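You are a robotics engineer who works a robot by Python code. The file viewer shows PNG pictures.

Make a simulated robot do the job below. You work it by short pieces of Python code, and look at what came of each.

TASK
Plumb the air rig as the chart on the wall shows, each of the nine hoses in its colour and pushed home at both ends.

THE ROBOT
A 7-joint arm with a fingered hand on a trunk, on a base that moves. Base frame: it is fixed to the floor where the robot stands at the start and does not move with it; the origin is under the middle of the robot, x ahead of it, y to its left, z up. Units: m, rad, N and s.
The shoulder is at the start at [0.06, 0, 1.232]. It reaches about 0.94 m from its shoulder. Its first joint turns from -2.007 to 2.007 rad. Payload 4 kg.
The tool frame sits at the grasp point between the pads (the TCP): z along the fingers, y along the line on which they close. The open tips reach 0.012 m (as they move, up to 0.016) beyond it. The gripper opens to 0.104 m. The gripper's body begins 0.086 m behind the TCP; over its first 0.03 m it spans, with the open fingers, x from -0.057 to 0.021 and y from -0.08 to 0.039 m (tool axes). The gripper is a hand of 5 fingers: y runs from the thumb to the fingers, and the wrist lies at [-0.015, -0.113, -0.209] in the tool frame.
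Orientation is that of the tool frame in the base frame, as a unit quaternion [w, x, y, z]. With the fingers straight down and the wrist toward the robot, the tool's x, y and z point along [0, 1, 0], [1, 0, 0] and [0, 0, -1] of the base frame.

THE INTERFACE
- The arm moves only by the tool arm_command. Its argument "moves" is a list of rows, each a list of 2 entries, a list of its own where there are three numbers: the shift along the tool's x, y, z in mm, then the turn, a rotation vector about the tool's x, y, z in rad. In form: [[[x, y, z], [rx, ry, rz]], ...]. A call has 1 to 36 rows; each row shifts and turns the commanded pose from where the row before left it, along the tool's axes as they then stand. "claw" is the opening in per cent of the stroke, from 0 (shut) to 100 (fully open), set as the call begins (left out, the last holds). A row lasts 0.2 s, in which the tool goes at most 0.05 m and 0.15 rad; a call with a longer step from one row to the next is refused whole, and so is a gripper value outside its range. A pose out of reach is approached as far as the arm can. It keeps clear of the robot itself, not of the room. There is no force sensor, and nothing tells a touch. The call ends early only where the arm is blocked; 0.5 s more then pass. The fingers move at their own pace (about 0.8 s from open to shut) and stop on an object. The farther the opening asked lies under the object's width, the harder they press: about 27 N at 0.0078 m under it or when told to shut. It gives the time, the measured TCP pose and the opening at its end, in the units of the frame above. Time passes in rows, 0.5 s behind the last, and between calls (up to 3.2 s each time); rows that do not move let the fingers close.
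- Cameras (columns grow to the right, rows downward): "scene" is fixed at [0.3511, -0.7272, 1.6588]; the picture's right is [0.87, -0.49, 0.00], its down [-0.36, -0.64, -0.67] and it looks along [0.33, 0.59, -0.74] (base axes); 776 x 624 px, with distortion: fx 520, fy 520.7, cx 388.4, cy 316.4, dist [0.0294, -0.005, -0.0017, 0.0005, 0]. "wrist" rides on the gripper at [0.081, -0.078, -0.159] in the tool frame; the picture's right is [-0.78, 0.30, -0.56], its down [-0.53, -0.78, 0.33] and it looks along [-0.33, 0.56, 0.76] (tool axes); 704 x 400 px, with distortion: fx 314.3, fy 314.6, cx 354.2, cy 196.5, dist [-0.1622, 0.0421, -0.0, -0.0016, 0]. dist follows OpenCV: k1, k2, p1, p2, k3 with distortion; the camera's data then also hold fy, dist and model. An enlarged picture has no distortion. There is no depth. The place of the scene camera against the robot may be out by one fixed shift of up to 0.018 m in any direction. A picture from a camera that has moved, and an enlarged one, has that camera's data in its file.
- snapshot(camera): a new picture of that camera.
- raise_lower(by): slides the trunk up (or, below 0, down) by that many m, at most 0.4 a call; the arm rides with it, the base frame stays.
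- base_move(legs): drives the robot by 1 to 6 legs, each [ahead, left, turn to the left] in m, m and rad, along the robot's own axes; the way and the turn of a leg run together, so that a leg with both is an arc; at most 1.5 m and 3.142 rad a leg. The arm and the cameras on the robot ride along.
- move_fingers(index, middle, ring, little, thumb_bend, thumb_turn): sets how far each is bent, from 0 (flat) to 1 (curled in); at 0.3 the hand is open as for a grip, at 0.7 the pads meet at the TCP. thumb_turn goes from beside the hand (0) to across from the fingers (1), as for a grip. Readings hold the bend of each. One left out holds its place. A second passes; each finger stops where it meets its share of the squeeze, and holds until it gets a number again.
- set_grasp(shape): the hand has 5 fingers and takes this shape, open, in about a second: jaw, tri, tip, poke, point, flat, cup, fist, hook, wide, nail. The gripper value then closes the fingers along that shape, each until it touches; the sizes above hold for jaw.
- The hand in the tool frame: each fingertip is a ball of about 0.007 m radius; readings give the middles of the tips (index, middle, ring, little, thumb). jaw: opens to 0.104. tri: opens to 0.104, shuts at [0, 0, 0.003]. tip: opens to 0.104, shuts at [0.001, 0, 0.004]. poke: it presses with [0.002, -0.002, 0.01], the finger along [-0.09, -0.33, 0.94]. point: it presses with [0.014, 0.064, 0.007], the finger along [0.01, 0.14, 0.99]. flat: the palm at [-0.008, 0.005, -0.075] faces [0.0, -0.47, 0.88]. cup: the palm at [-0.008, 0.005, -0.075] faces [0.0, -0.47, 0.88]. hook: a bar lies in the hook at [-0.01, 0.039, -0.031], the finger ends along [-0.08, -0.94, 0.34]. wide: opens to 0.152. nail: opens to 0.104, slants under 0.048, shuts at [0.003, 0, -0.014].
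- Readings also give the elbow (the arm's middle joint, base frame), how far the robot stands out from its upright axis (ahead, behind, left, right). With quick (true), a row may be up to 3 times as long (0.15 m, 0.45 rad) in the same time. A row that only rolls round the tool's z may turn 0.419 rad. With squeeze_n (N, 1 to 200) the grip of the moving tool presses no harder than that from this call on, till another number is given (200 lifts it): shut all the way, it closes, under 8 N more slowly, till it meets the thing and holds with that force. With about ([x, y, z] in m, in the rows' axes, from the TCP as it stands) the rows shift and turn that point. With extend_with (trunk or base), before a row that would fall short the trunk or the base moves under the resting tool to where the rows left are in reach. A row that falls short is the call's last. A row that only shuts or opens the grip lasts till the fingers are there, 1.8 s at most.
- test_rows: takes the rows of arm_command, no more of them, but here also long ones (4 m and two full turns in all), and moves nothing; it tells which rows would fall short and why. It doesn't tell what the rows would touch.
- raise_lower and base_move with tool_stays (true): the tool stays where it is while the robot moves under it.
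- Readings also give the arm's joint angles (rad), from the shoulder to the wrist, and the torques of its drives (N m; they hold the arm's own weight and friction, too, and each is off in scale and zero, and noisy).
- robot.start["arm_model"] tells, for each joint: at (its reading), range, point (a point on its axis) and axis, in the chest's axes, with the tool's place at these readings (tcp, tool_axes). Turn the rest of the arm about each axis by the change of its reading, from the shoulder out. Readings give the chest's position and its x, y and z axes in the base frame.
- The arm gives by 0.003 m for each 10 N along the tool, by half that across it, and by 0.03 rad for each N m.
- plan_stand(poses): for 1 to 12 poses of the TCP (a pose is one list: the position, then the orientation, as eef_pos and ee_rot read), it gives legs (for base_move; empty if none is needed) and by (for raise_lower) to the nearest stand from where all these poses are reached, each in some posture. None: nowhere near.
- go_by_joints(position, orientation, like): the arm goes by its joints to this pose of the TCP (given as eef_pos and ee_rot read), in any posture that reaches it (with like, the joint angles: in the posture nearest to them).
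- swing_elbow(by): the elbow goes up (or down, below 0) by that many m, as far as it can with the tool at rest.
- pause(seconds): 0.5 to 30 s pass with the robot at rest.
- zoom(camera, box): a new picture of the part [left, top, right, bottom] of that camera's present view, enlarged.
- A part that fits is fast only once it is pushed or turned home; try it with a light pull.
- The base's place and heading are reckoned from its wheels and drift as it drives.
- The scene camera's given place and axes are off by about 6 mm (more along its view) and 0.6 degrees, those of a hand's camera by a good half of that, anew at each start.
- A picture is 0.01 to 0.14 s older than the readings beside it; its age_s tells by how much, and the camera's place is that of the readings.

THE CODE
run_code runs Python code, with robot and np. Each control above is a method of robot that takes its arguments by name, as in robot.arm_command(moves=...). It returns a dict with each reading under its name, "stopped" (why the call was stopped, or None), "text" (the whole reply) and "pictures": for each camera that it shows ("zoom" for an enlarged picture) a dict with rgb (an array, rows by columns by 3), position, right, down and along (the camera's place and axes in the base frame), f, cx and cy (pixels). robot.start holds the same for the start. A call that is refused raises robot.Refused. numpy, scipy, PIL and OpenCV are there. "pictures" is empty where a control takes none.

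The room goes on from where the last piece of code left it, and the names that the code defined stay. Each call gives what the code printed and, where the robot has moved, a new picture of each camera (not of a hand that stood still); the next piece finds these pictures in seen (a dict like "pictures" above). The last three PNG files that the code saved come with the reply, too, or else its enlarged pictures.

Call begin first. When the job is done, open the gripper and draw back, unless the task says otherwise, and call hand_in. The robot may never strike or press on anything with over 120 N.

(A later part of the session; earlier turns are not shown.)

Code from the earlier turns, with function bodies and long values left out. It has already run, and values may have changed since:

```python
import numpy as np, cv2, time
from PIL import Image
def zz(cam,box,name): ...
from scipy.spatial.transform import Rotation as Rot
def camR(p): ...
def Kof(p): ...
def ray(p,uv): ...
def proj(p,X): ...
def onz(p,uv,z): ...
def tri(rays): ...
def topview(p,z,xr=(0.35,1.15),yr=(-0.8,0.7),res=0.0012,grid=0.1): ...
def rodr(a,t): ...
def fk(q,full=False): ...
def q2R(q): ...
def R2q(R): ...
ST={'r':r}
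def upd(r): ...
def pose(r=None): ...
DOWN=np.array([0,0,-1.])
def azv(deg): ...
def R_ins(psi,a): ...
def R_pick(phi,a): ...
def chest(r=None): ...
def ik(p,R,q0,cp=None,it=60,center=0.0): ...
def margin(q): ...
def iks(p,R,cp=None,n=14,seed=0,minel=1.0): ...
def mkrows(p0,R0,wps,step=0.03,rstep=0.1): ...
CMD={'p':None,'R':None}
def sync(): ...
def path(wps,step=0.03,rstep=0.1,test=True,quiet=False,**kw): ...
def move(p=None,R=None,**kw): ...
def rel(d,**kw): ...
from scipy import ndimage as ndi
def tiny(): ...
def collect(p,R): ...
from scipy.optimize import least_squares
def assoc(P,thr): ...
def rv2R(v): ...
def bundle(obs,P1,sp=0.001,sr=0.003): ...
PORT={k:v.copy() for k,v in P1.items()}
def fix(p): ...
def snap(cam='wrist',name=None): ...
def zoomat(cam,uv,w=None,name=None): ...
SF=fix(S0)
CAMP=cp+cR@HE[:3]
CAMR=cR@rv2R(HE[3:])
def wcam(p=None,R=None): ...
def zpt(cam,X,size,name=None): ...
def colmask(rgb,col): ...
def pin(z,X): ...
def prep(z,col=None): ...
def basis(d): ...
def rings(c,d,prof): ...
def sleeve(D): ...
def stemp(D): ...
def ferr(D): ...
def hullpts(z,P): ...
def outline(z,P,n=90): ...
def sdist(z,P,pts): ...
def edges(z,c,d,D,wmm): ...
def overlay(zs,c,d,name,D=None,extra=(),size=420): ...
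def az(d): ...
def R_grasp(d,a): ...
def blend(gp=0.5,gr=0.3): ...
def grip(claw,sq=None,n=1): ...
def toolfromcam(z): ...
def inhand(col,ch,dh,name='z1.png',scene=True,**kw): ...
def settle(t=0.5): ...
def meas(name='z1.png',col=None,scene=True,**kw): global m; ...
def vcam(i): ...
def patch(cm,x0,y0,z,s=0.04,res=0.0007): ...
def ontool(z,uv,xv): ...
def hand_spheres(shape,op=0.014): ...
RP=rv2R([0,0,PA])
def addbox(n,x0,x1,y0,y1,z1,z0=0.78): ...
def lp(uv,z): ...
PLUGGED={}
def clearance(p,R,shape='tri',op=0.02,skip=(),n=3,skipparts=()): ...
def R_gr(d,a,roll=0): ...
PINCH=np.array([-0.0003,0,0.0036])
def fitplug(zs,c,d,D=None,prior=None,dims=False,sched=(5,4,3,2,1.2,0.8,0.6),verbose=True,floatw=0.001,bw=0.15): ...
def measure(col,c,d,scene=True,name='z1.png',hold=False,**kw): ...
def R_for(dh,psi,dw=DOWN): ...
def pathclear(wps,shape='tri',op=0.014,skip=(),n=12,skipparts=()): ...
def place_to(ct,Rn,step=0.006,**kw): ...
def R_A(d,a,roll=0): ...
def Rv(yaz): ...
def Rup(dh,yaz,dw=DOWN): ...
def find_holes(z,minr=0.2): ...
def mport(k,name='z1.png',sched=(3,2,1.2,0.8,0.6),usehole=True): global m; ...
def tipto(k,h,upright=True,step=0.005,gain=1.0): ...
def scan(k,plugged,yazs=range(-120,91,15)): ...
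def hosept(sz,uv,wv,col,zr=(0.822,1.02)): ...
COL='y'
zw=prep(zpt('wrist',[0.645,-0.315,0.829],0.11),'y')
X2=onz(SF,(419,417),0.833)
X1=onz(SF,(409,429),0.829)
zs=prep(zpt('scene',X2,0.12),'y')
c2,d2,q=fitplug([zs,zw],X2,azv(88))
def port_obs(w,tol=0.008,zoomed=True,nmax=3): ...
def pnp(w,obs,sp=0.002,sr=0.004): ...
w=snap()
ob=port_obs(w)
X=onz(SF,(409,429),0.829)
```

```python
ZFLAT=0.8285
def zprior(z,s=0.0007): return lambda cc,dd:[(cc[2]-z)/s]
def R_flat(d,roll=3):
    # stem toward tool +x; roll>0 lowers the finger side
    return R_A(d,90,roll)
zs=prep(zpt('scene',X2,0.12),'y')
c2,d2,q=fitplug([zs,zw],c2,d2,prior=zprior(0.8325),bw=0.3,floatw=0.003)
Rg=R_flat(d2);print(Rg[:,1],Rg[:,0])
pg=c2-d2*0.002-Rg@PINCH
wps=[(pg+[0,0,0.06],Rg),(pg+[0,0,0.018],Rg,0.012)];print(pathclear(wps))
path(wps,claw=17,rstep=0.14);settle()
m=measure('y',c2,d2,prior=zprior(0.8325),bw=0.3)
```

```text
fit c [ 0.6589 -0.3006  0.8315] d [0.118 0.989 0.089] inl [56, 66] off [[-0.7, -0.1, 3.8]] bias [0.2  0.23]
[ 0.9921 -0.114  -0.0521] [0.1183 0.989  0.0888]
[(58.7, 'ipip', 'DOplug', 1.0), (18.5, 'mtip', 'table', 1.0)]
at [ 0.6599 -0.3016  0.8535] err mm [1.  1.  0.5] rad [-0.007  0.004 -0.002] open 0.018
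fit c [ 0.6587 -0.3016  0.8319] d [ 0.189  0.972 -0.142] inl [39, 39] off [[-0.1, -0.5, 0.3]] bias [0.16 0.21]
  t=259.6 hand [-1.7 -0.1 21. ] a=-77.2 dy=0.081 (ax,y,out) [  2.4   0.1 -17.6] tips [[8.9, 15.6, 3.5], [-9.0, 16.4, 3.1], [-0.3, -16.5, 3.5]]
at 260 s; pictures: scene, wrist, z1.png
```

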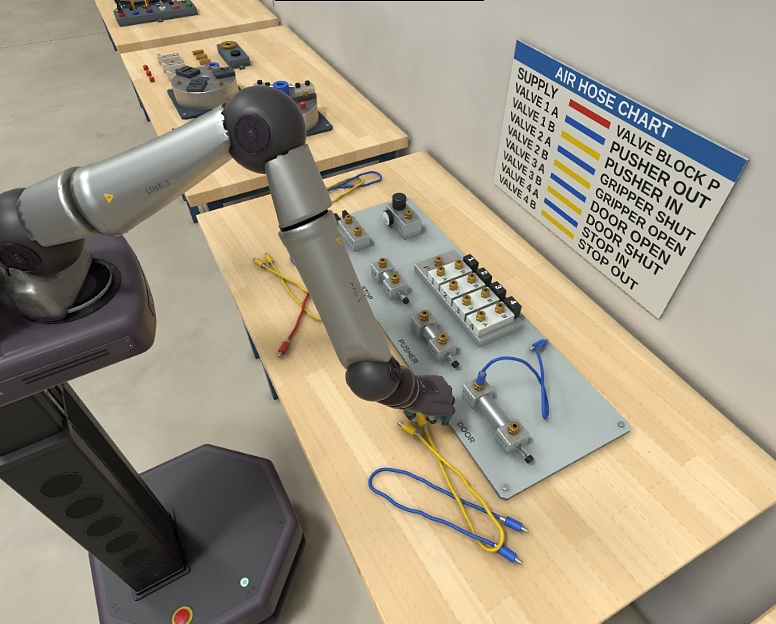

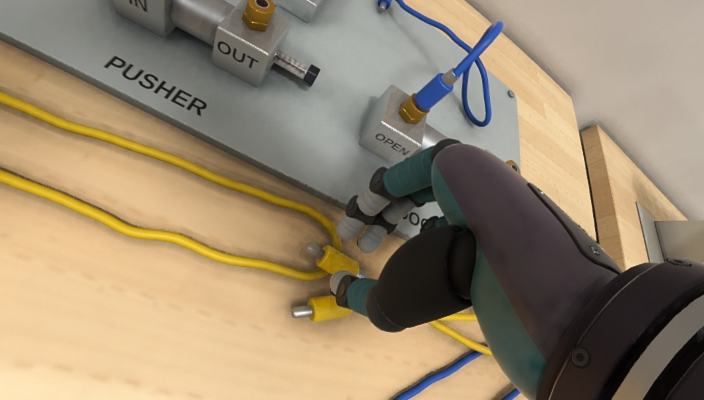

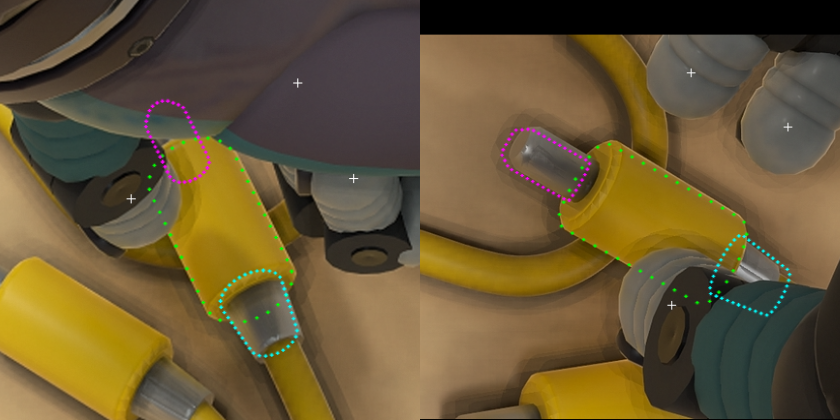

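```python
def pri(c0=None,sc=0.002,d0=None,sd=0.03,z=None,sz=0.0007):
    def f(cc,dd):
        o=[]
        if c0 is not None:o+=list((cc-c0)/sc)
        if d0 is not None:o+=list((dd-d0)/sd)
        if z is not None:o.append((cc[2]-z)/sz)
        return o
    return f
rel([0,0.0,-0.0185],step=0.006,test=False);settle();print(ST['r']['joint torques'])
m=measure('y',c2,d2,prior=pri(c2,0.001,d2,0.01),bw=0.3,name=None,sched=(2,1.2,0.8,0.6))
r=grip(0,sq=6)
rel([0,0,0.02],step=0.007,test=False);settle()
pm,Rm=pose();c0=pm+Rm@m['ch'];d0=Rm@m['dh']
m=measure('y',c0,d0,prior=pri(c0,0.002,d0,0.03),bw=0.3,sched=(3,2,1.2,0.8,0.6))
```

```text
at [ 0.6599 -0.3028  0.8368] err mm [ 1.  -0.2  2.3] rad [-0.004  0.001 -0.002] open 0.018
[0.18, -17.33, -3.28, -2.45, 0.18, -0.22, -0.02]
fit c [ 0.6586 -0.3005  0.8314] d [0.124 0.988 0.091] inl [12, 57] off [[-0.5, 0.5, -0.4]] bias [-0.17  0.14]
  t=261.3 hand [ 1.4 -0.8  4. ] a=-90.4 dy=0.005 (ax,y,out) [ 1.5 -0.3 -0.4] tips [[9.4, 14.7, 4.3], [-9.0, 16.4, 3.1], [-0.3, -16.5, 3.5]]
at [ 0.6593 -0.3022  0.8552] err mm [0.4 0.4 0.7] rad [-0.007  0.002 -0.002] open 0.0079
fit c [ 0.6598 -0.3001  0.8518] d [0.09  0.993 0.072] inl [5, 27] off [[0.3, 0.0, -0.0]] bias [0.02 0.22]
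  t=264.1 hand [ 4.3 -0.6  2.8] a=-89.1 dy=-0.031 (ax,y,out) [4.3 1.1 1.1] tips [[8.6, 11.1, 4.0], [-8.0, 11.4, 3.5], [-0.4, -14.5, 3.9]]
at 264 s; pictures: scene, wrist, z1.png
```

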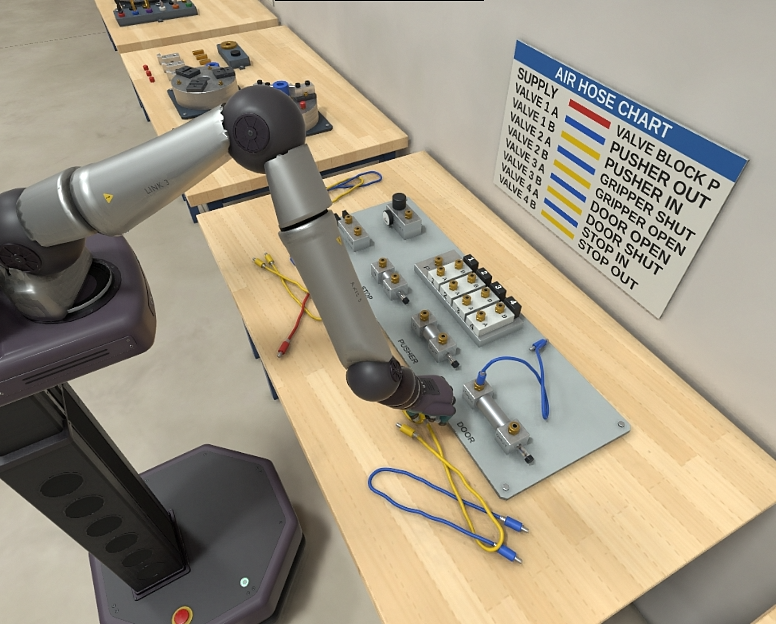

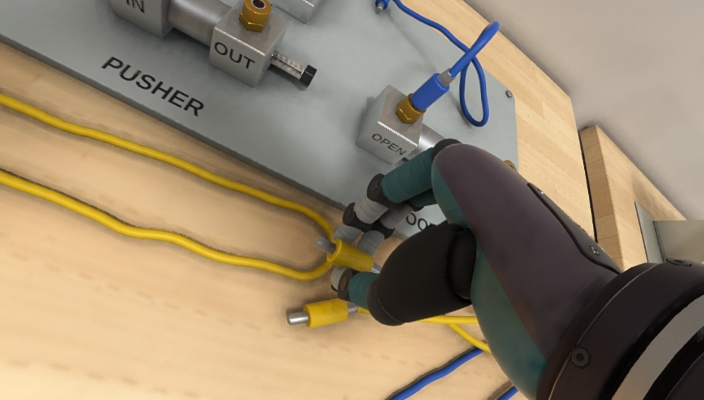

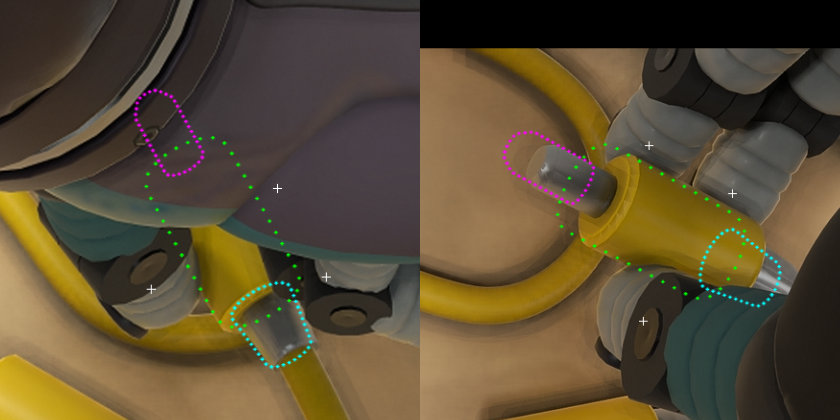

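```python
chF=np.array([0.001,-0.0006,0.004])
Rs=R_flat(azv(-20),0);ct=RP@[0.7035,-0.40,0.8385]
wps=[([0.645,-0.33,0.885],R_flat(azv(50),0)),([0.66,-0.40,0.88],Rs),(ct-Rs@chF+[0,0,0.015],Rs)]
print(pathclear(wps))
path(wps,step=0.025,rstep=0.14);settle()
pm,Rm=pose();c0=pm+Rm@chF;d0=Rm[:,0]
m=measure('y',c0,d0,prior=pri(c0,0.002,d0,0.03),bw=0.3,sched=(3,2,1.2,0.8,0.6))
```

```text
[(22.6, 'mtip', 'table', 0.08), (46.3, 'ttip', 'table', 1.0), (16.3, 'ttip', 'panel', 1.0)]
at [ 0.6893 -0.4216  0.8563] err mm [ 0.   0.8 -1.2] rad [0.    0.002 0.001] open 0.0079
fit c [ 0.6924 -0.4207  0.8549] d [ 0.958 -0.288 -0.018] inl [9, 46] off [[0.7, 1.0, 0.0]] bias [-0.05  0.15]
  t=268.4 hand [ 0.8 -0.4  1.9] a=-89.1 dy=-0.055 (ax,y,out) [0.7 1.3 1.5] tips [[9.1, 9.3, 4.3], [-8.0, 11.4, 3.5], [-0.6, -13.8, 3.0]]
at 269 s; pictures: scene, wrist, z1.png
```

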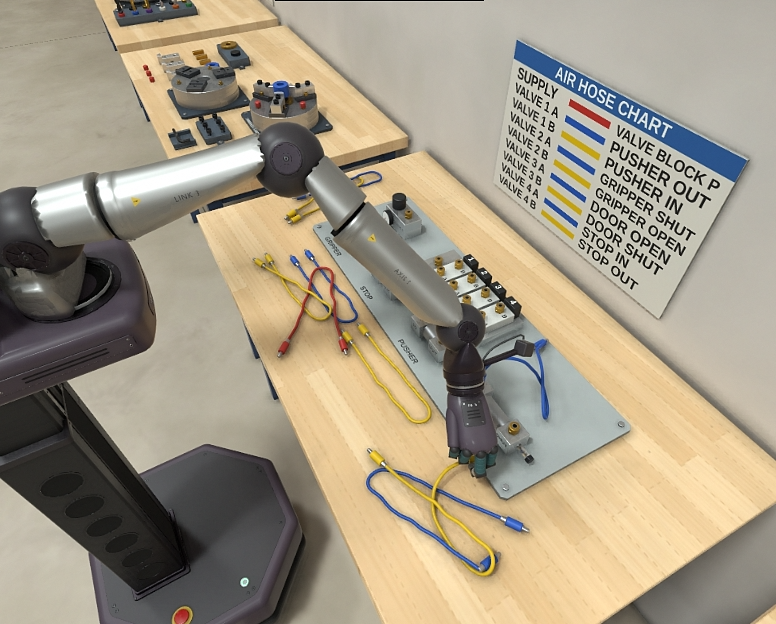

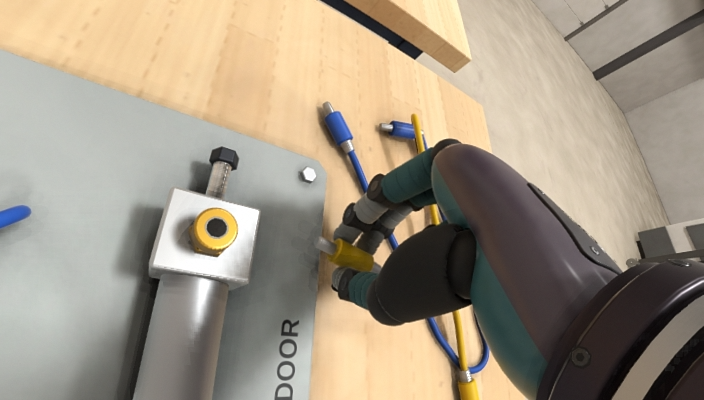

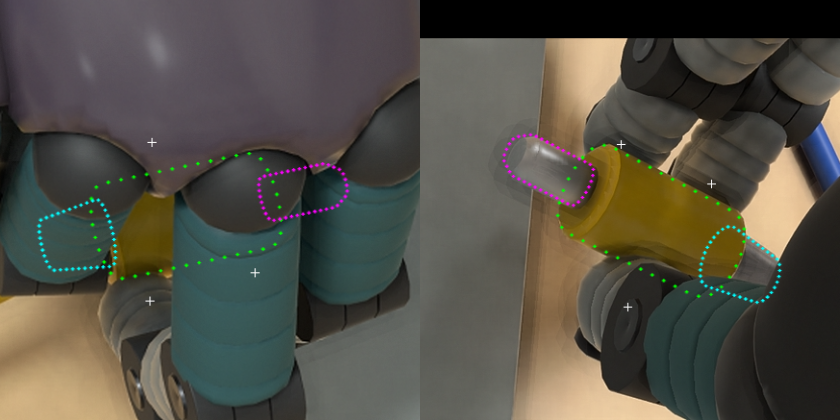

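```python
chF=np.array([0.001,-0.0005,0.003])
ct=RP@[0.7045,-0.40,0.838]
pm,Rm=pose();rel(ct-(m['pt']+m['Rt']@chF),step=0.006,test=False);settle()
grip(18);settle()
m=measure('y',ct,d0,prior=pri(ct,0.003,d0,0.08),bw=0.3,sched=(4,3,2,1.2,0.8,0.6));print(RP.T@m['c'])
```

```text
at [ 0.6893 -0.4229  0.8407] err mm [ 1.3  1.  -1. ] rad [0.    0.002 0.003] open 0.0079
fit c [ 0.6911 -0.4218  0.8344] d [ 0.988  0.139 -0.072] inl [3, 19] off [[0.6, -0.4, 0.0]] bias [-0.15 -0.01]
  t=275.3 hand [ 1.8 -2.2  7.5] a=-85.5 dy=-0.466 (ax,y,out) [ 2.5 -0.6 -3.6] tips [[9.5, 16.5, 4.1], [-8.6, 15.8, 4.3], [-1.3, -19.3, 3.1]]
[ 0.7042 -0.3995  0.8344]
at 275 s; pictures: scene, wrist, z1.png
```

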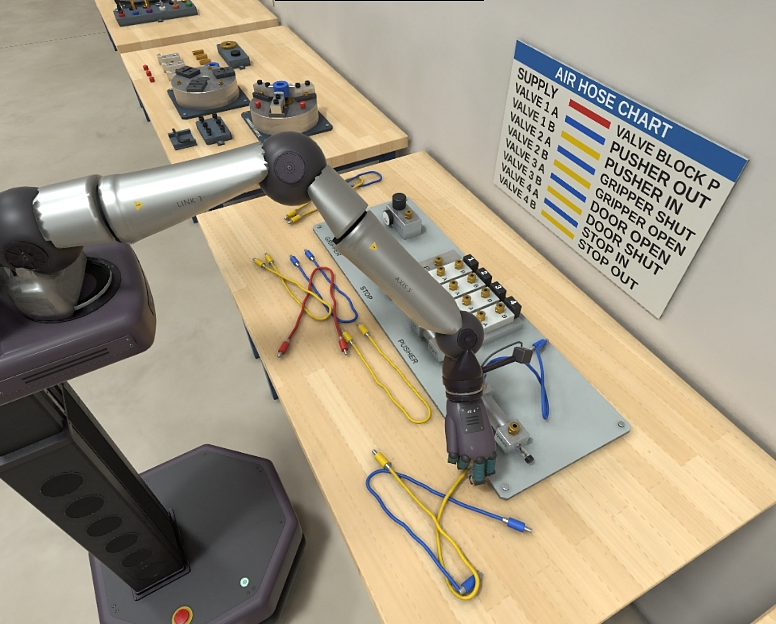

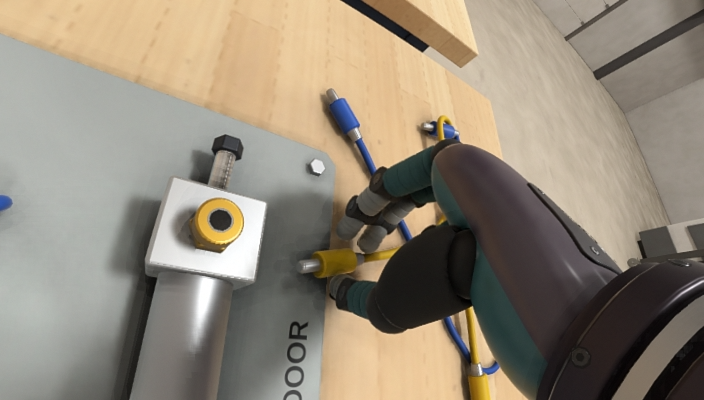

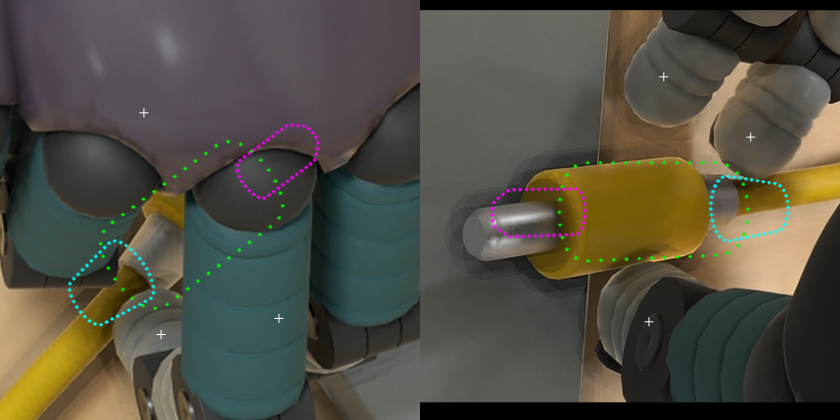

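```python
_in=np.array([(s,t) for s in np.linspace(-0.0115,0.0115,7) for t in (-0.0058,-0.003,0,0.003,0.0058)])
_out=np.array([(s,t) for s in np.linspace(-0.011,0.011,7) for t in (-0.0087,0.0087)]+[(s,t) for s in (0.0185,0.021,0.023) for t in (-0.0055,-0.002,0,0.002,0.0055)]+[(s,t) for s in (-0.0185,-0.0205) for t in (-0.006,-0.002,0.002,0.006)])
def region_score(zs,C,Dd):
    sc=np.zeros(len(C))
    for z in zs:
        v=C-z['position'];v/=np.linalg.norm(v,axis=1)[:,None];u=np.cross(Dd,v);sn=np.linalg.norm(u,axis=1);u/=sn[:,None]
        ext=np.clip(0.0065*np.sqrt(np.clip(1-sn**2,0,1))/np.maximum(sn,0.3)-0.003,0,0.02)
        for pts,sg in((_in,1),(_out,-1)):
            s=np.tile(pts[:,0],(len(C),1))
            if sg<0: s=s+np.sign(s)*(np.abs(s)>0.015)*ext[:,None]
            P=C[:,None]+s[...,None]*Dd[:,None]+pts[None,:,1,None]*u[:,None];uv=pin(z,P)
            val=ndi.map_coordinates(z['_m'],[uv[...,1],uv[...,0]],order=1,cval=-1)
            sc+=sg*(np.clip(val*3,0,1)).mean(1)
    return sc
def coarse(zs,c,d,sc=(0.006,0.006,0.003),sd=0.3,sdz=None,N=3000):
    rs=np.random.RandomState(0);c0=np.array(c,float);d0=np.array(d,float)/np.linalg.norm(d);sc=np.array(sc)*np.ones(3);sdv=np.array([sd,sd,sdz or sd])
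    bc,bd=c0,d0
    for k in (1.2,0.5,0.25,0.12):
        C=bc+rs.randn(N,3)*sc*k;Dd=bd+rs.randn(N,3)*sdv*k;C[0]=bc;Dd[0]=bd;Dd/=np.linalg.norm(Dd,axis=1)[:,None]
        s=region_score(zs,C,Dd)-0.015*((((C-c0)/sc)**2).sum(1)+(((Dd-d0)/sdv)**2).sum(1))
        i=np.argsort(-s)[:10];bc=C[i].mean(0) if k<0.3 else C[i[0]];bd=Dd[i].mean(0) if k<0.3 else Dd[i[0]];bd/=np.linalg.norm(bd)
    return bc,bd,float(s[i[0]])
_colmask=colmask
def colmask(rgb,col):
    if col!='y': return _colmask(rgb,col)
    im=cv2.GaussianBlur(rgb,(0,0),0.8).astype(np.float32)+1;R,G,B=im[...,0],im[...,1],im[...,2]
    m_=np.minimum((G-B)/G-0.62,G/R-0.69)*5
    m_=np.minimum(m_,(im.max(2)-22)/30)
    m_=cv2.morphologyEx(np.clip(m_,-1,1),cv2.MORPH_CLOSE,np.ones((5,5),np.uint8))
    return m_
def find(col,c,d,sc=(0.006,0.006,0.003),sd=0.3,sdz=None,scene=True,name='z1.png',wrist=True):
    c=np.array(c,float);Z=[]
    if scene: Z.append(prep(zpt('scene',c,0.12),col))
    if wrist: Z.append(prep(zpt('wrist',c,0.11),col))
    c1,d1,s=coarse(Z,c,d,sc,sd,sdz);c0=c;d0=np.array(d)/np.linalg.norm(d);scv=np.array(sc)*np.ones(3);sdv=np.array([sd,sd,sdz or sd])
    c,d,q=fitplug(Z,c1,d1,sched=(1.5,1.0,0.8,0.6),bw=0.2,verbose=False,prior=lambda cc,dd:np.r_[(cc-c0)/scv*2,(dd-d0)/sdv*2])
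    out=dict(c=c,d=d,q=q,Z=Z);txt='  t=%.1f score %.2f inl %s c %s az %.0f pitch %.0f'%(ST['r']['t'],s,q,np.round(c,4),az(d),np.degrees(np.arcsin(d[2])));ex=[]
    if wrist:
        pt,Rt=toolfromcam(Z[-1]);ch=Rt.T@(c-pt);dh=Rt.T@d;out.update(pt=pt,Rt=Rt,ch=ch,dh=dh)
        txt+=' | hand %s a=%.1f dy=%.2f'%(np.round(ch*1000,1),np.degrees(np.arctan2(-dh[0],dh[2])),dh[1])
        ft=np.array(ST['r']['fingertips']);ex=[pt+Rt@ft[i] for i in (0,1,4)]
    print(txt)
    if name: overlay(Z,c,d,name,extra=ex,size=360)
    return out
m=find('y',ct+[0.003,0,-0.001],azv(15),sc=(0.005,0.005,0.001),sdz=0.1);print(RP.T@m['c'])
```

```text
t=275.3 score 1.02 inl [3, 70] c [ 0.6985 -0.4201  0.8367] az 15 pitch 6 | hand [ 8.2 -6.6  5.9] a=-96.9 dy=-0.57
[ 0.7115 -0.3976  0.8367]
at 275 s; pictures: z1.png
```

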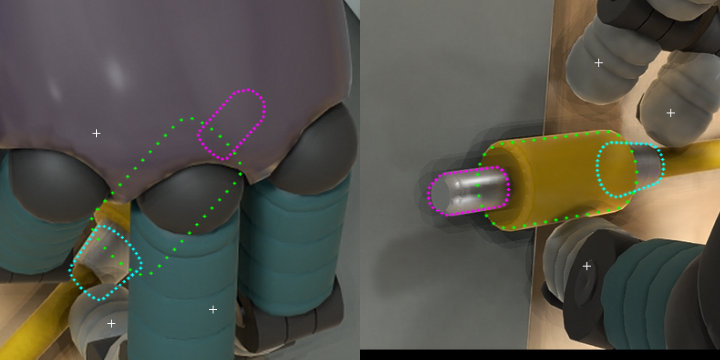

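```python
def goto_rel(m,ct,Rn,ch,**kw):
    # put tool point ch at world ct with orientation Rn, using the camera-derived tool position
    return move(np.array(ct)-Rn@ch+(CMD['p']-m['pt']),Rn,**kw)
c1,d1=m['c'],m['d'];Rg=R_flat(azv(az(d1)),0);bias=CMD['p']-m['pt'];print(bias)
rel([0,0,0.015],step=0.01,test=False,claw=20)
move(c1-Rg@PINCH+bias+[0,0,0.015],Rg,test=False,quiet=True);move(c1-Rg@PINCH+bias+[0,0,0.0005],Rg,step=0.006,test=False)
grip(0,sq=6)
Rs=R_flat(azv(-3),0);ct=RP@[0.7035,-0.403,0.838]
path([(CMD['p']+[0,0,0.006],None,0.006),(ct-Rs@PINCH+bias+[-0.025,-0.008,0.006],Rs,0.012),(ct-Rs@PINCH+bias+[0,0,0.005],Rs,0.01),(ct-Rs@PINCH+bias,Rs,0.005)],test=False)
grip(18);settle()
m=find('y',ct,azv(0),sc=(0.005,0.005,0.001),sdz=0.1);print(RP.T@m['c'])
```

```text
[-0.0005 -0.0004 -0.0009]
at [ 0.6897 -0.4223  0.8558] err mm [ 1.7  1.6 -0.9] rad [0.    0.002 0.003] open 0.0204
at [ 0.7004 -0.4191  0.8413] err mm [2.2 1.3 1.4] rad [-0.001  0.006 -0.003] open 0.0201
at [ 0.693  -0.4263  0.8425] err mm [ 2.9 -0.7  1.8] rad [-0.002  0.    -0.002] open 0.0085
  t=284.6 score 0.84 inl [1, 68] c [ 0.7005 -0.4211  0.8376] az 22 pitch 4 | hand [ 8.6 -4.4  5.7] a=-94.7 dy=-0.42
[ 0.7136 -0.3986  0.8376]
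at 285 s; pictures: scene, wrist, z1.png
```

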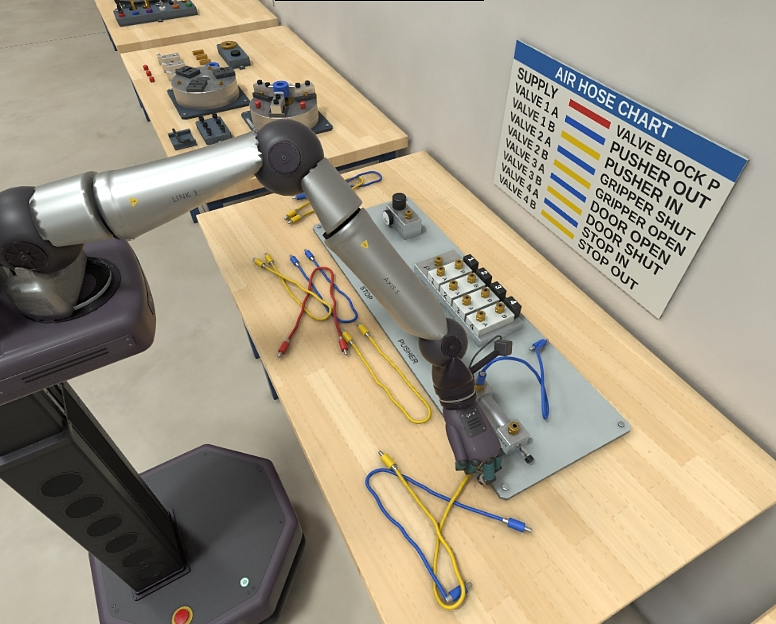

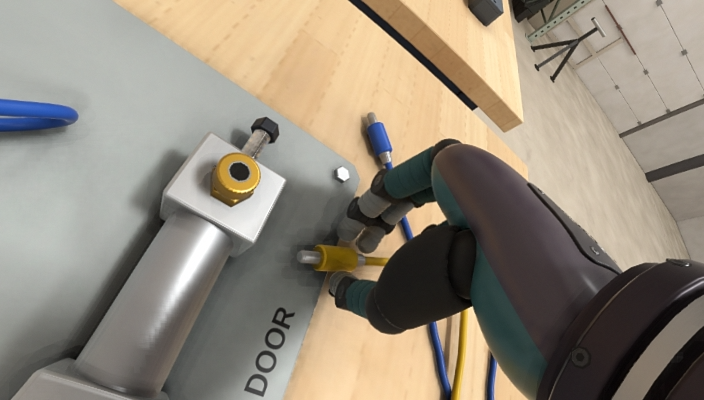

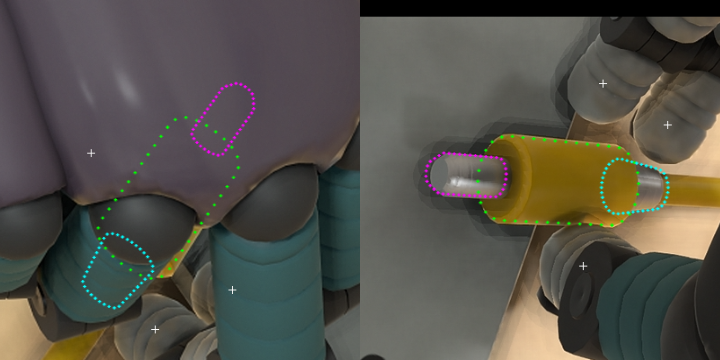

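```python
c1,d1=m['c'],m['d'];Rg=R_flat(azv(az(d1)),0);bias=CMD['p']-m['pt'];print(bias)
rel([0,0,0.015],step=0.01,test=False,claw=20,quiet=True)
move(c1-Rg@PINCH+bias+[0,0,0.015],Rg,test=False,quiet=True);move(c1-Rg@PINCH+bias+[0,0,0.0005],Rg,step=0.006,test=False,quiet=True)
grip(0,sq=6)
Rs=R_flat(azv(28),0);ct=RP@[0.7005,-0.403,0.838]
path([(CMD['p']+[0,0,0.005],None,0.006),(ct-Rs@PINCH+bias+[-0.015,-0.008,0.005],Rs,0.012),(ct-Rs@PINCH+bias+[0,0,0.004],Rs,0.01),(ct-Rs@PINCH+bias,Rs,0.005)],test=False)
grip(18);settle()
m=find('y',ct,azv(28),sc=(0.005,0.005,0.0015),sdz=0.1);print(RP.T@m['c'])
```

```text
[-0.0016 -0.0005 -0.0026]
at [ 0.6874 -0.4246  0.8421] err mm [1.4 0.9 3.1] rad [-0.003  0.003  0.002] open 0.0096
  t=293.2 score 0.66 inl [0, 37] c [ 0.6859 -0.4175  0.8377] az 27 pitch 0 | hand [ 1.8 -7.6  4.1] a=-90.5 dy=0.02
[ 0.6989 -0.3955  0.8377]
at 293 s; pictures: scene, wrist, z1.png
```

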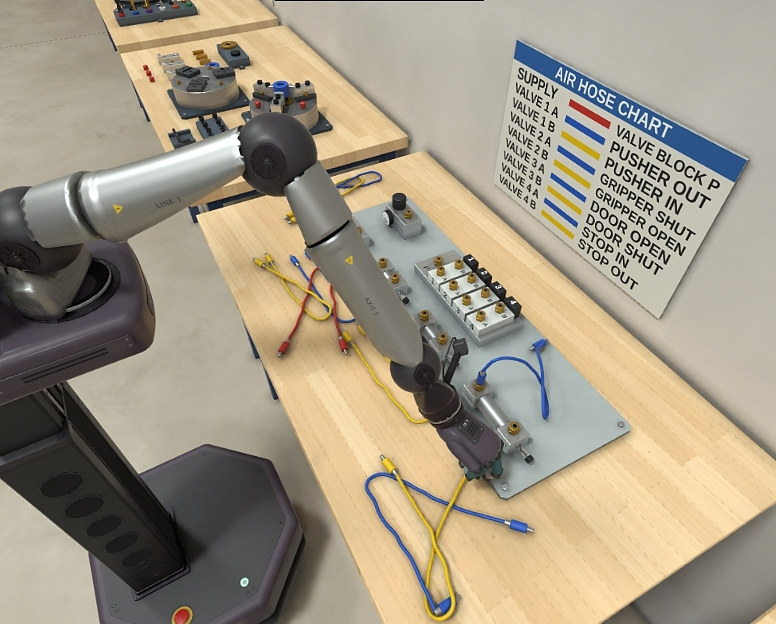

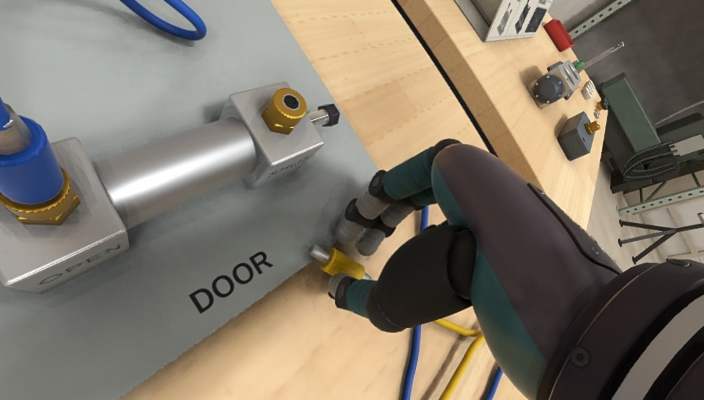

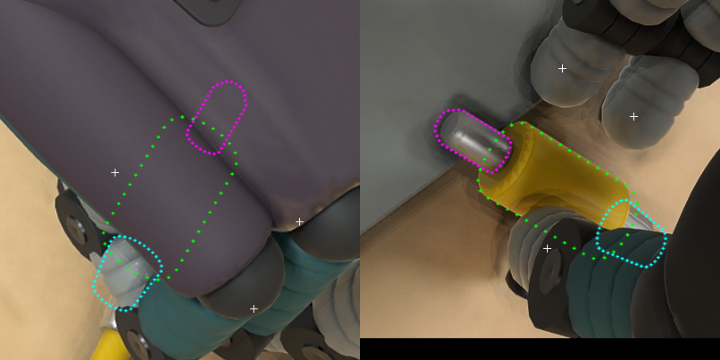

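```python
c1,d1=m['c'].copy(),m['d'].copy();c1[2]=0.8365;bias=CMD['p']-m['pt'];bias[2]=-0.001;print(bias)
Rg=R_A(azv(27),45,-6);pg=c1-Rg@PINCH
print(clearance(pg,Rg,'tri',0.02,n=5))
path([(c1-CMD['R']@PINCH+bias+[0,0,0.005],None,0.006),(pg+bias+[0,0,0.004],Rg)],claw=20,rstep=0.12);settle()
m=find('y',c1,d1,sc=(0.005,0.005,0.0015),sdz=0.1);print(RP.T@m['c'])
```

```text
[-0.002  -0.0004 -0.001 ]
[(2.9, 'mtip', 'table'), (3.0, 'mtip', 'panel'), (4.6, 'ttip', 'table'), (5.5, 'mdip', 'panel'), (6.8, 'itip', 'panel')]
at [ 0.6827 -0.4189  0.8424] err mm [ 1.  -0.1  0.2] rad [-0.002  0.001  0.004] open 0.0199
  t=296.2 score 1.14 inl [20, 19] c [ 0.6837 -0.4141  0.8369] az 35 pitch -1 | hand [-3.4 -3.5  5.1] a=-45.2 dy=-0.14
[ 0.6966 -0.3921  0.8369]
at 296 s; pictures: scene, wrist, z1.png
```

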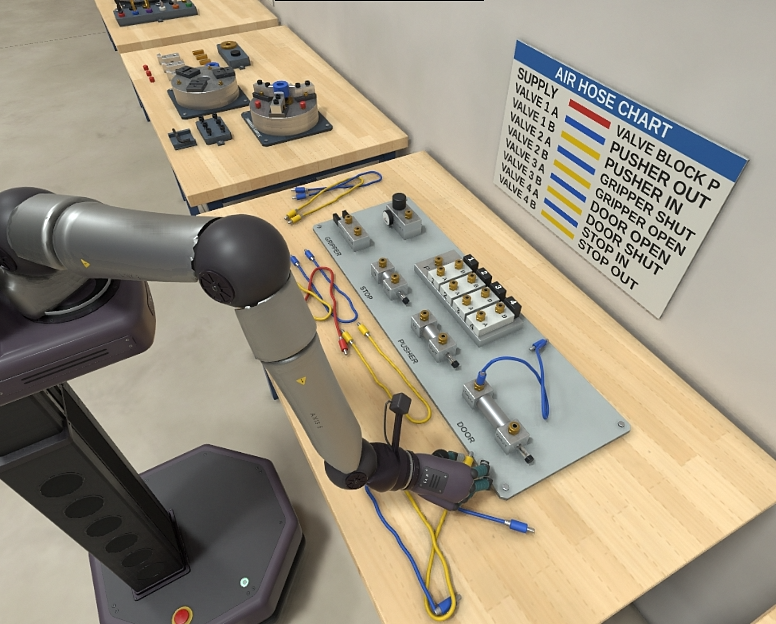

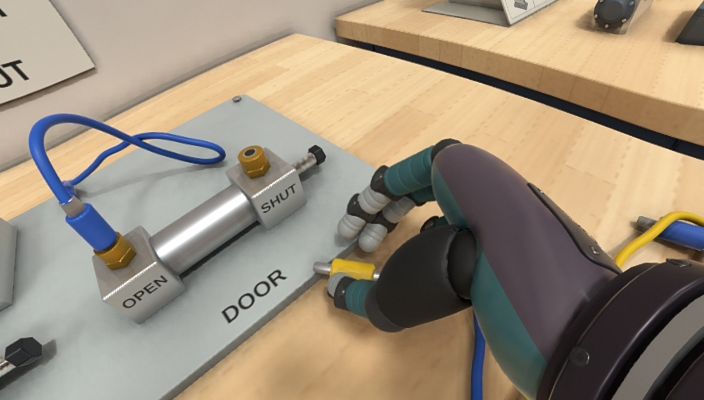

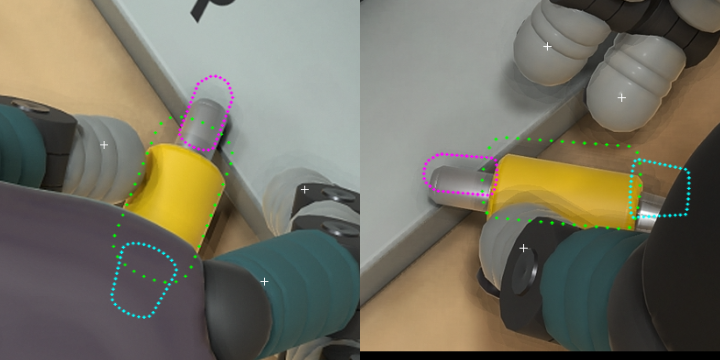

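```python
c1=m['c'].copy();c1[2]=0.833
m=find('y',c1,m['d'],sc=(0.004,0.004,0.003),sd=0.15,sdz=0.15);print(RP.T@m['c'])
for a,roll in ((45,-8),(45,-15),(50,-8),(50,-15),(55,-10)):
    Rg=R_A(m['d'],a,roll);print(a,roll,clearance(m['c']-Rg@PINCH,Rg,'tri',0.016,n=5))
```

```text
t=296.2 score 1.17 inl [18, 51] c [ 0.6837 -0.4137  0.8323] az 35 pitch 8 | hand [-7.4 -5.3  8.8] a=-53.5 dy=-0.12
[ 0.6965 -0.3917  0.8323]
45 -8 [(-3.4, 'lpip', 'table'), (-1.7, 'mtip', 'table'), (0.1, 'ttip', 'table'), (1.4, 'ldip', 'table'), (1.5, 'mdip', 'panel')]
45 -15 [(-2.0, 'lpip', 'table'), (-1.8, 'ttip', 'table'), (0.2, 'mtip', 'table'), (0.6, 'ldip', 'table'), (3.2, 'mtip', 'panel')]
50 -8 [(-1.2, 'mtip', 'table'), (0.1, 'ttip', 'table'), (2.0, 'lpip', 'table'), (2.3, 'mdip', 'panel'), (3.5, 'itip', 'panel')]
50 -15 [(-1.8, 'ttip', 'table'), (0.7, 'mtip', 'table'), (3.4, 'lpip', 'table'), (3.8, 'mtip', 'panel'), (5.3, 'itip', 'panel')]
55 -10 [(-0.4, 'ttip', 'table'), (-0.2, 'mtip', 'table'), (3.4, 'itip', 'panel'), (3.9, 'mdip', 'panel'), (4.3, 'mtip', 'panel')]
at 296 s; pictures: z1.png
```

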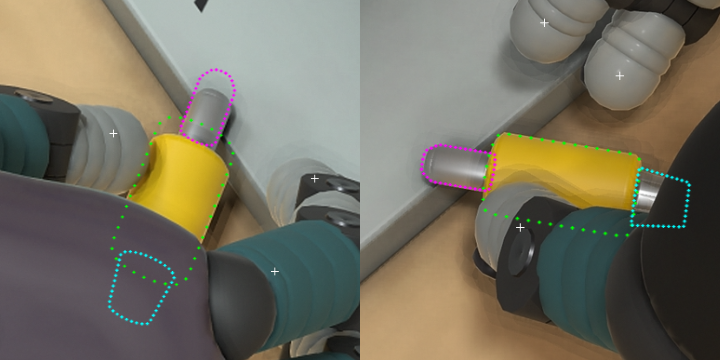

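```python
c1,d1=m['c'].copy(),m['d'].copy()
rel([0,0,0.03],step=0.01,test=False,quiet=True)
move([0.665,-0.375,0.90],R_flat(azv(45),0),rstep=0.14);settle()
c1[2]=0.831
m=find('y',c1,d1,sc=(0.008,0.008,0.002),sd=0.2,sdz=0.15);print(RP.T@m['c'])
```

```text
at [ 0.6664 -0.3762  0.9009] err mm [ 1.4 -1.2  0.9] rad [-0.004  0.     0.   ] open 0.0199
  t=299.5 score 1.79 inl [76, 78] c [ 0.6749 -0.4084  0.8291] az 37 pitch 1 | hand [-16.6  29.5  72.8] a=-90.8 dy=0.14
[ 0.6876 -0.3867  0.8291]
at 300 s; pictures: scene, wrist, z1.png
```

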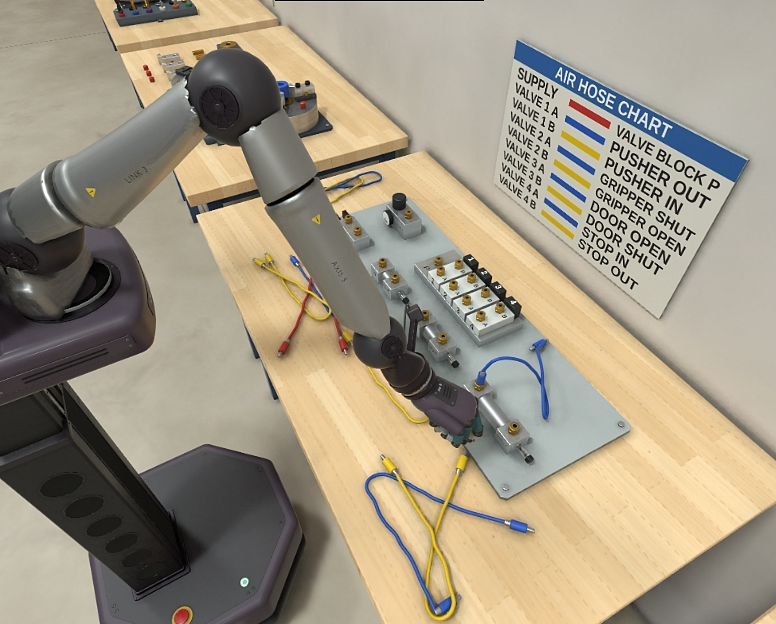

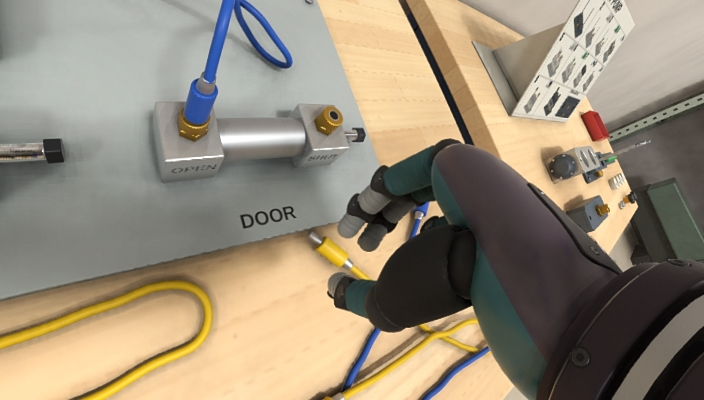

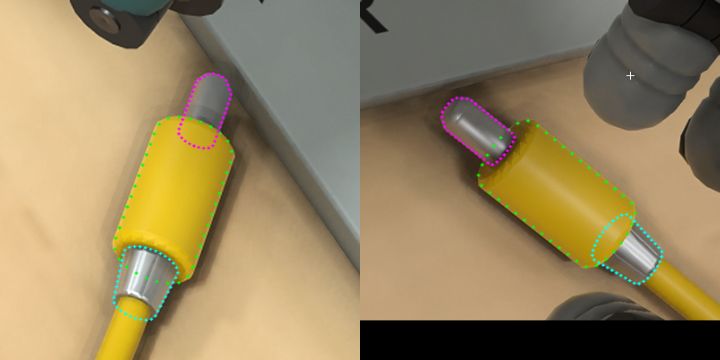

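```python
def pick_flat(col,c,d,claw=17,sq=6,roll=3,dz=0.0,flip=False,lift=0.02,name='z1.png',pre=0.05,ax=0.0):
    global m,COL,BIAS
    COL=col;c=np.array(c,float);d=np.array(d,float)
    Rg=R_flat(-d if flip else d,roll);pg=c+ax*d-Rg@PINCH
    wps=[(pg+[0,0,pre],Rg),(pg+[0,0,0.018],Rg,0.012)];print(' clear',pathclear(wps+[(pg,Rg)]))
    path(wps,claw=claw,rstep=0.14,quiet=True);settle()
    m=find(col,c,d,sc=(0.002,0.002,0.0007),sd=0.05,sdz=0.03,name=None)
    BIAS=CMD['p']-m['pt'];BIAS[2]=0.5*BIAS[2]+0.5*(CMD['p']-pose()[0])[2]
    cc=m['c'].copy();cc[2]=c[2]
    move(cc+ax*d-Rg@PINCH+BIAS+[0,0,dz],None,step=0.006,test=False)
    grip(0,sq=sq);rel([0,0,lift],step=0.007,test=False,quiet=True);settle()
    pm,Rm=pose();m=find(col,pm+Rm@PINCH-ax*d,Rm[:,0]*(-1 if flip else 1),sc=0.002,sd=0.06,name=name)
    return m
def hfind(name='z1.png',sc=0.002,sd=0.1,dh=None,scene=True,ch=None):
    global m
    pm,Rm=pose();m=find(COL,pm+Rm@(m['ch'] if ch is None else ch),Rm@(m['dh'] if dh is None else dh),sc=sc,sd=sd,name=name,scene=scene);return m
pick_flat('y',m['c'],azv(37),claw=16)
PHI=50
def pivot_pose(k,phi,frac,a_end=43,th_end=30,P=None):
    th=np.radians(th_end*frac);beta=(90-a_end-th_end)*frac;u=azv(phi);P=PORT[k] if P is None else P
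    rim=P+u*0.0092;pin_=rim+u*(0.0175*np.cos(th)+0.0045*np.sin(th))+np.array([0,0,-0.0175*np.sin(th)+0.0045*np.cos(th)])
    b=np.radians(beta);dflat=u*np.cos(b)+DOWN*np.sin(b)
    R=R_A(dflat,90,0);return pin_,R
pc,Rp=pivot_pose('DS',PHI,0);pe,Re=pivot_pose('DS',PHI,1)
print(clearance(pc-Rp@m['ch'],Rp,op=0.01,n=3),clearance(pe-Re@m['ch'],Re,op=0.01,n=4),np.round(Re,2))
```

```text
clear [(41.8, 'itip', 'panel', 1.0), (11.4, 'itip', 'panel', 1.0), (-2.3, 'idip', 'panel', 1.0)]
  t=301.6 score 0.73 inl [9, 55] c [ 0.6752 -0.408   0.829 ] az 38 pitch -0 | hand [-1.  -1.2 21.9] a=-90.1 dy=-0.01
at [ 0.6759 -0.4063  0.8328] err mm [2.5 0.9 0.2] rad [-0.003 -0.002 -0.002] open 0.0159
  t=305.8 score 0.78 inl [0, 42] c [ 0.6758 -0.4061  0.8487] az 38 pitch -0 | hand [-0.4 -1.5  5. ] a=-89.8 dy=-0.02
[(7.2, 'mtip', 'DS'), (12.1, 'ttip', 'DS'), (13.4, 'ttip', 'door')] [(3.9, 'ttip', 'door'), (6.5, 'mtip', 'DS'), (7.8, 'mtip', 'door'), (10.0, 'itip', 'door')] [[ 0.61  0.77 -0.19]
 [ 0.73 -0.64 -0.22]
 [-0.29  0.   -0.96]]
at 306 s; pictures: scene, wrist, z1.png
```

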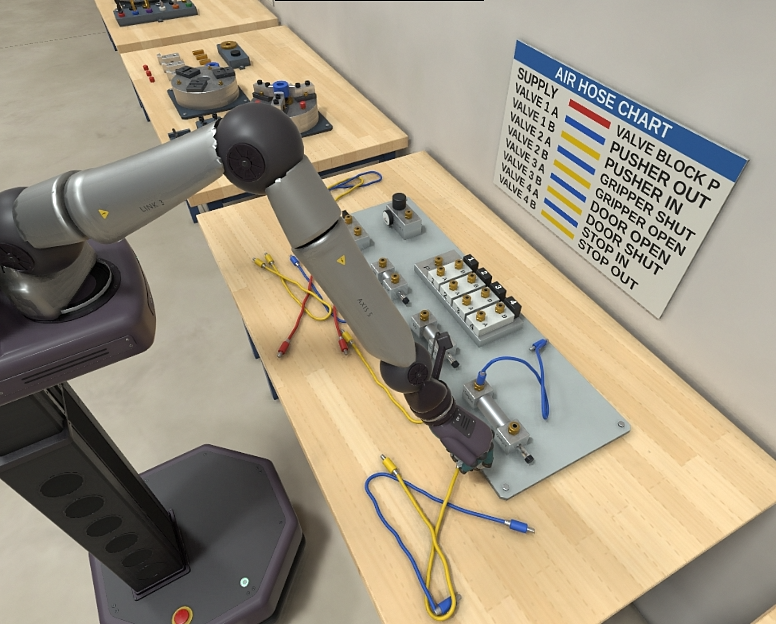

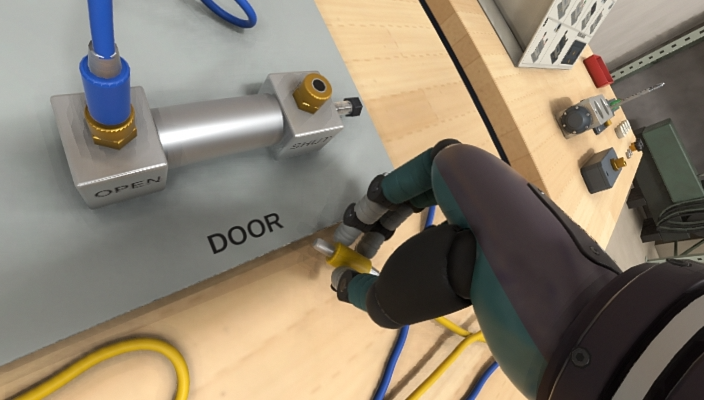

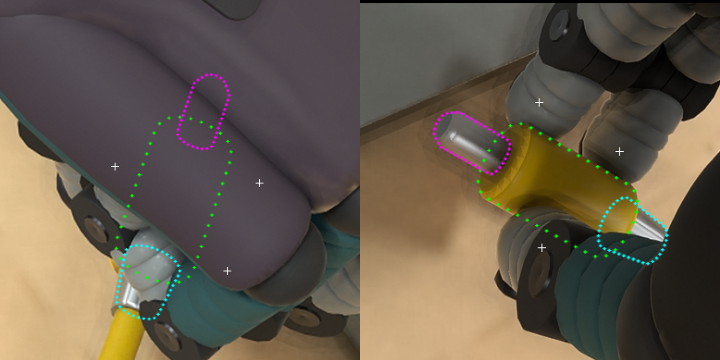

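```python
def pivot_pose(k,phi,frac,a_end=43,th_end=30,P=None):
    th=np.radians(th_end*frac);beta=(90-a_end-th_end)*frac;u=azv(phi);P=PORT[k] if P is None else P
    rim=P+u*0.0092;pin_=rim+u*(0.0175*np.cos(th)+0.0045*np.sin(th))+np.array([0,0,-0.0175*np.sin(th)+0.0045*np.cos(th)])
    b=np.radians(beta);dflat=u*np.cos(b)-DOWN*np.sin(b)
    R=R_A(dflat,90,0);return pin_,R
pc,Rp=pivot_pose('DS',PHI,0);pe,Re=pivot_pose('DS',PHI,1)
print(clearance(pe-Re@m['ch'],Re,op=0.01,n=4))
wps=[([0.70,-0.405,0.915],None),(pc-Rp@m['ch']+BIAS+[0,0,0.03],Rp),(pc-Rp@m['ch']+BIAS+[0,0,0.006],Rp,0.012)];print(pathclear(wps))
path(wps,step=0.03);settle()
hfind()
print((m['c']-pc)*1000)
```

```text
[(3.0, 'mtip', 'door'), (4.1, 'ttip', 'door'), (6.1, 'mtip', 'DS'), (10.4, 'ttip', 'DS')]
[(17.7, 'itip', 'panel', 0.08), (25.6, 'itip', 'DS', 0.58), (9.8, 'mtip', 'DS', 1.0)]
at [ 0.791  -0.3932  0.8977] err mm [0.4 2.6 0.1] rad [-0.001 -0.003  0.004] open 0.0092
  t=308.6 score 1.22 inl [24, 43] c [ 0.7897 -0.3934  0.8907] az 50 pitch 0 | hand [-1.4 -0.6  7. ] a=-90.1 dy=-0.00
[-1.5317  2.4518  4.0455]
at 309 s; pictures: scene, wrist, z1.png
```

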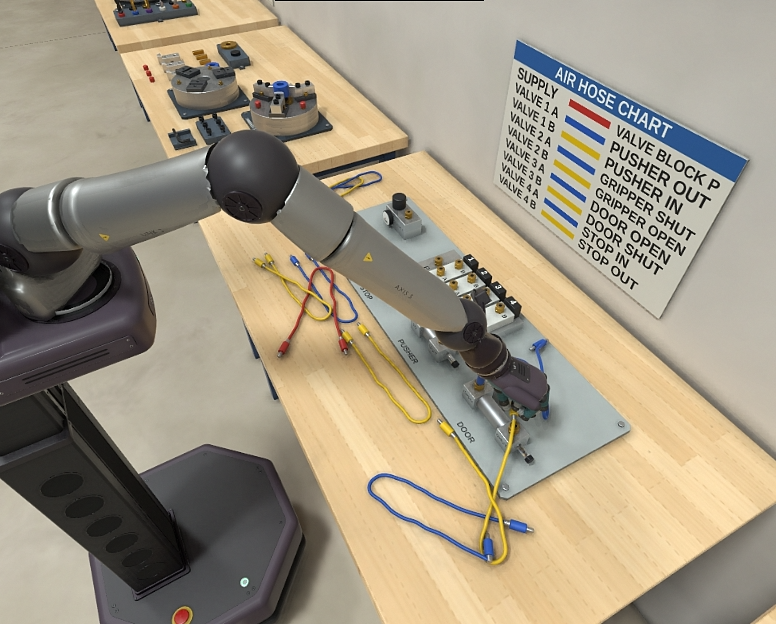

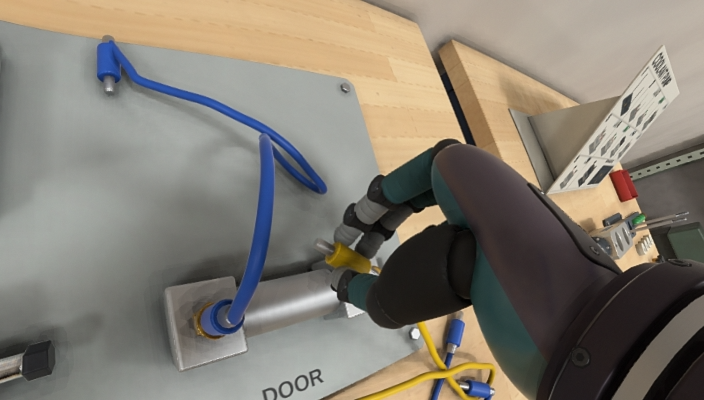

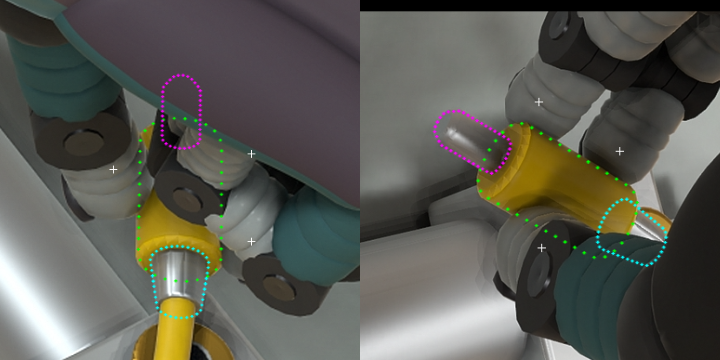

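```python
ch0=np.array([-0.001,-0.0008,0.006]);b2=CMD['p']-m['pt'];b2[2]=0.5*b2[2]+0.5*BIAS[2]
wps=[]
for f in (0,0.5,1.0):
    pc_,R_=pivot_pose('DS',PHI,f);wps.append((pc_-R_@ch0+b2,R_,0.003))
path(wps,rstep=0.05,test=False);settle()
hfind(dh=np.array([0.72,0,0.69]),sd=0.25,ch=PINCH);print(ST['r']['fingertips'],ST['r']['joint torques'])
```

```text
at [ 0.7921 -0.3977  0.8824] err mm [ 1.3  2.5 -0.9] rad [-0.005  0.002  0.002] open 0.0075
  t=311.3 score 0.82 inl [0, 40] c [ 0.7932 -0.3968  0.8781] az 54 pitch -16 | hand [-0.7 -0.2  6.1] a=-57.4 dy=-0.07
[[0.0088, 0.0102, 0.0036], [-0.0096, 0.0098, 0.0036], [-0.025, -0.0039, -0.0643], [-0.0366, -0.0044, -0.0707], [0.0009, -0.013, 0.0035]] [0.79, -21.71, 2.45, -5.04, -0.15, -0.76, 0.0]
at 311 s; pictures: scene, wrist, z1.png
```

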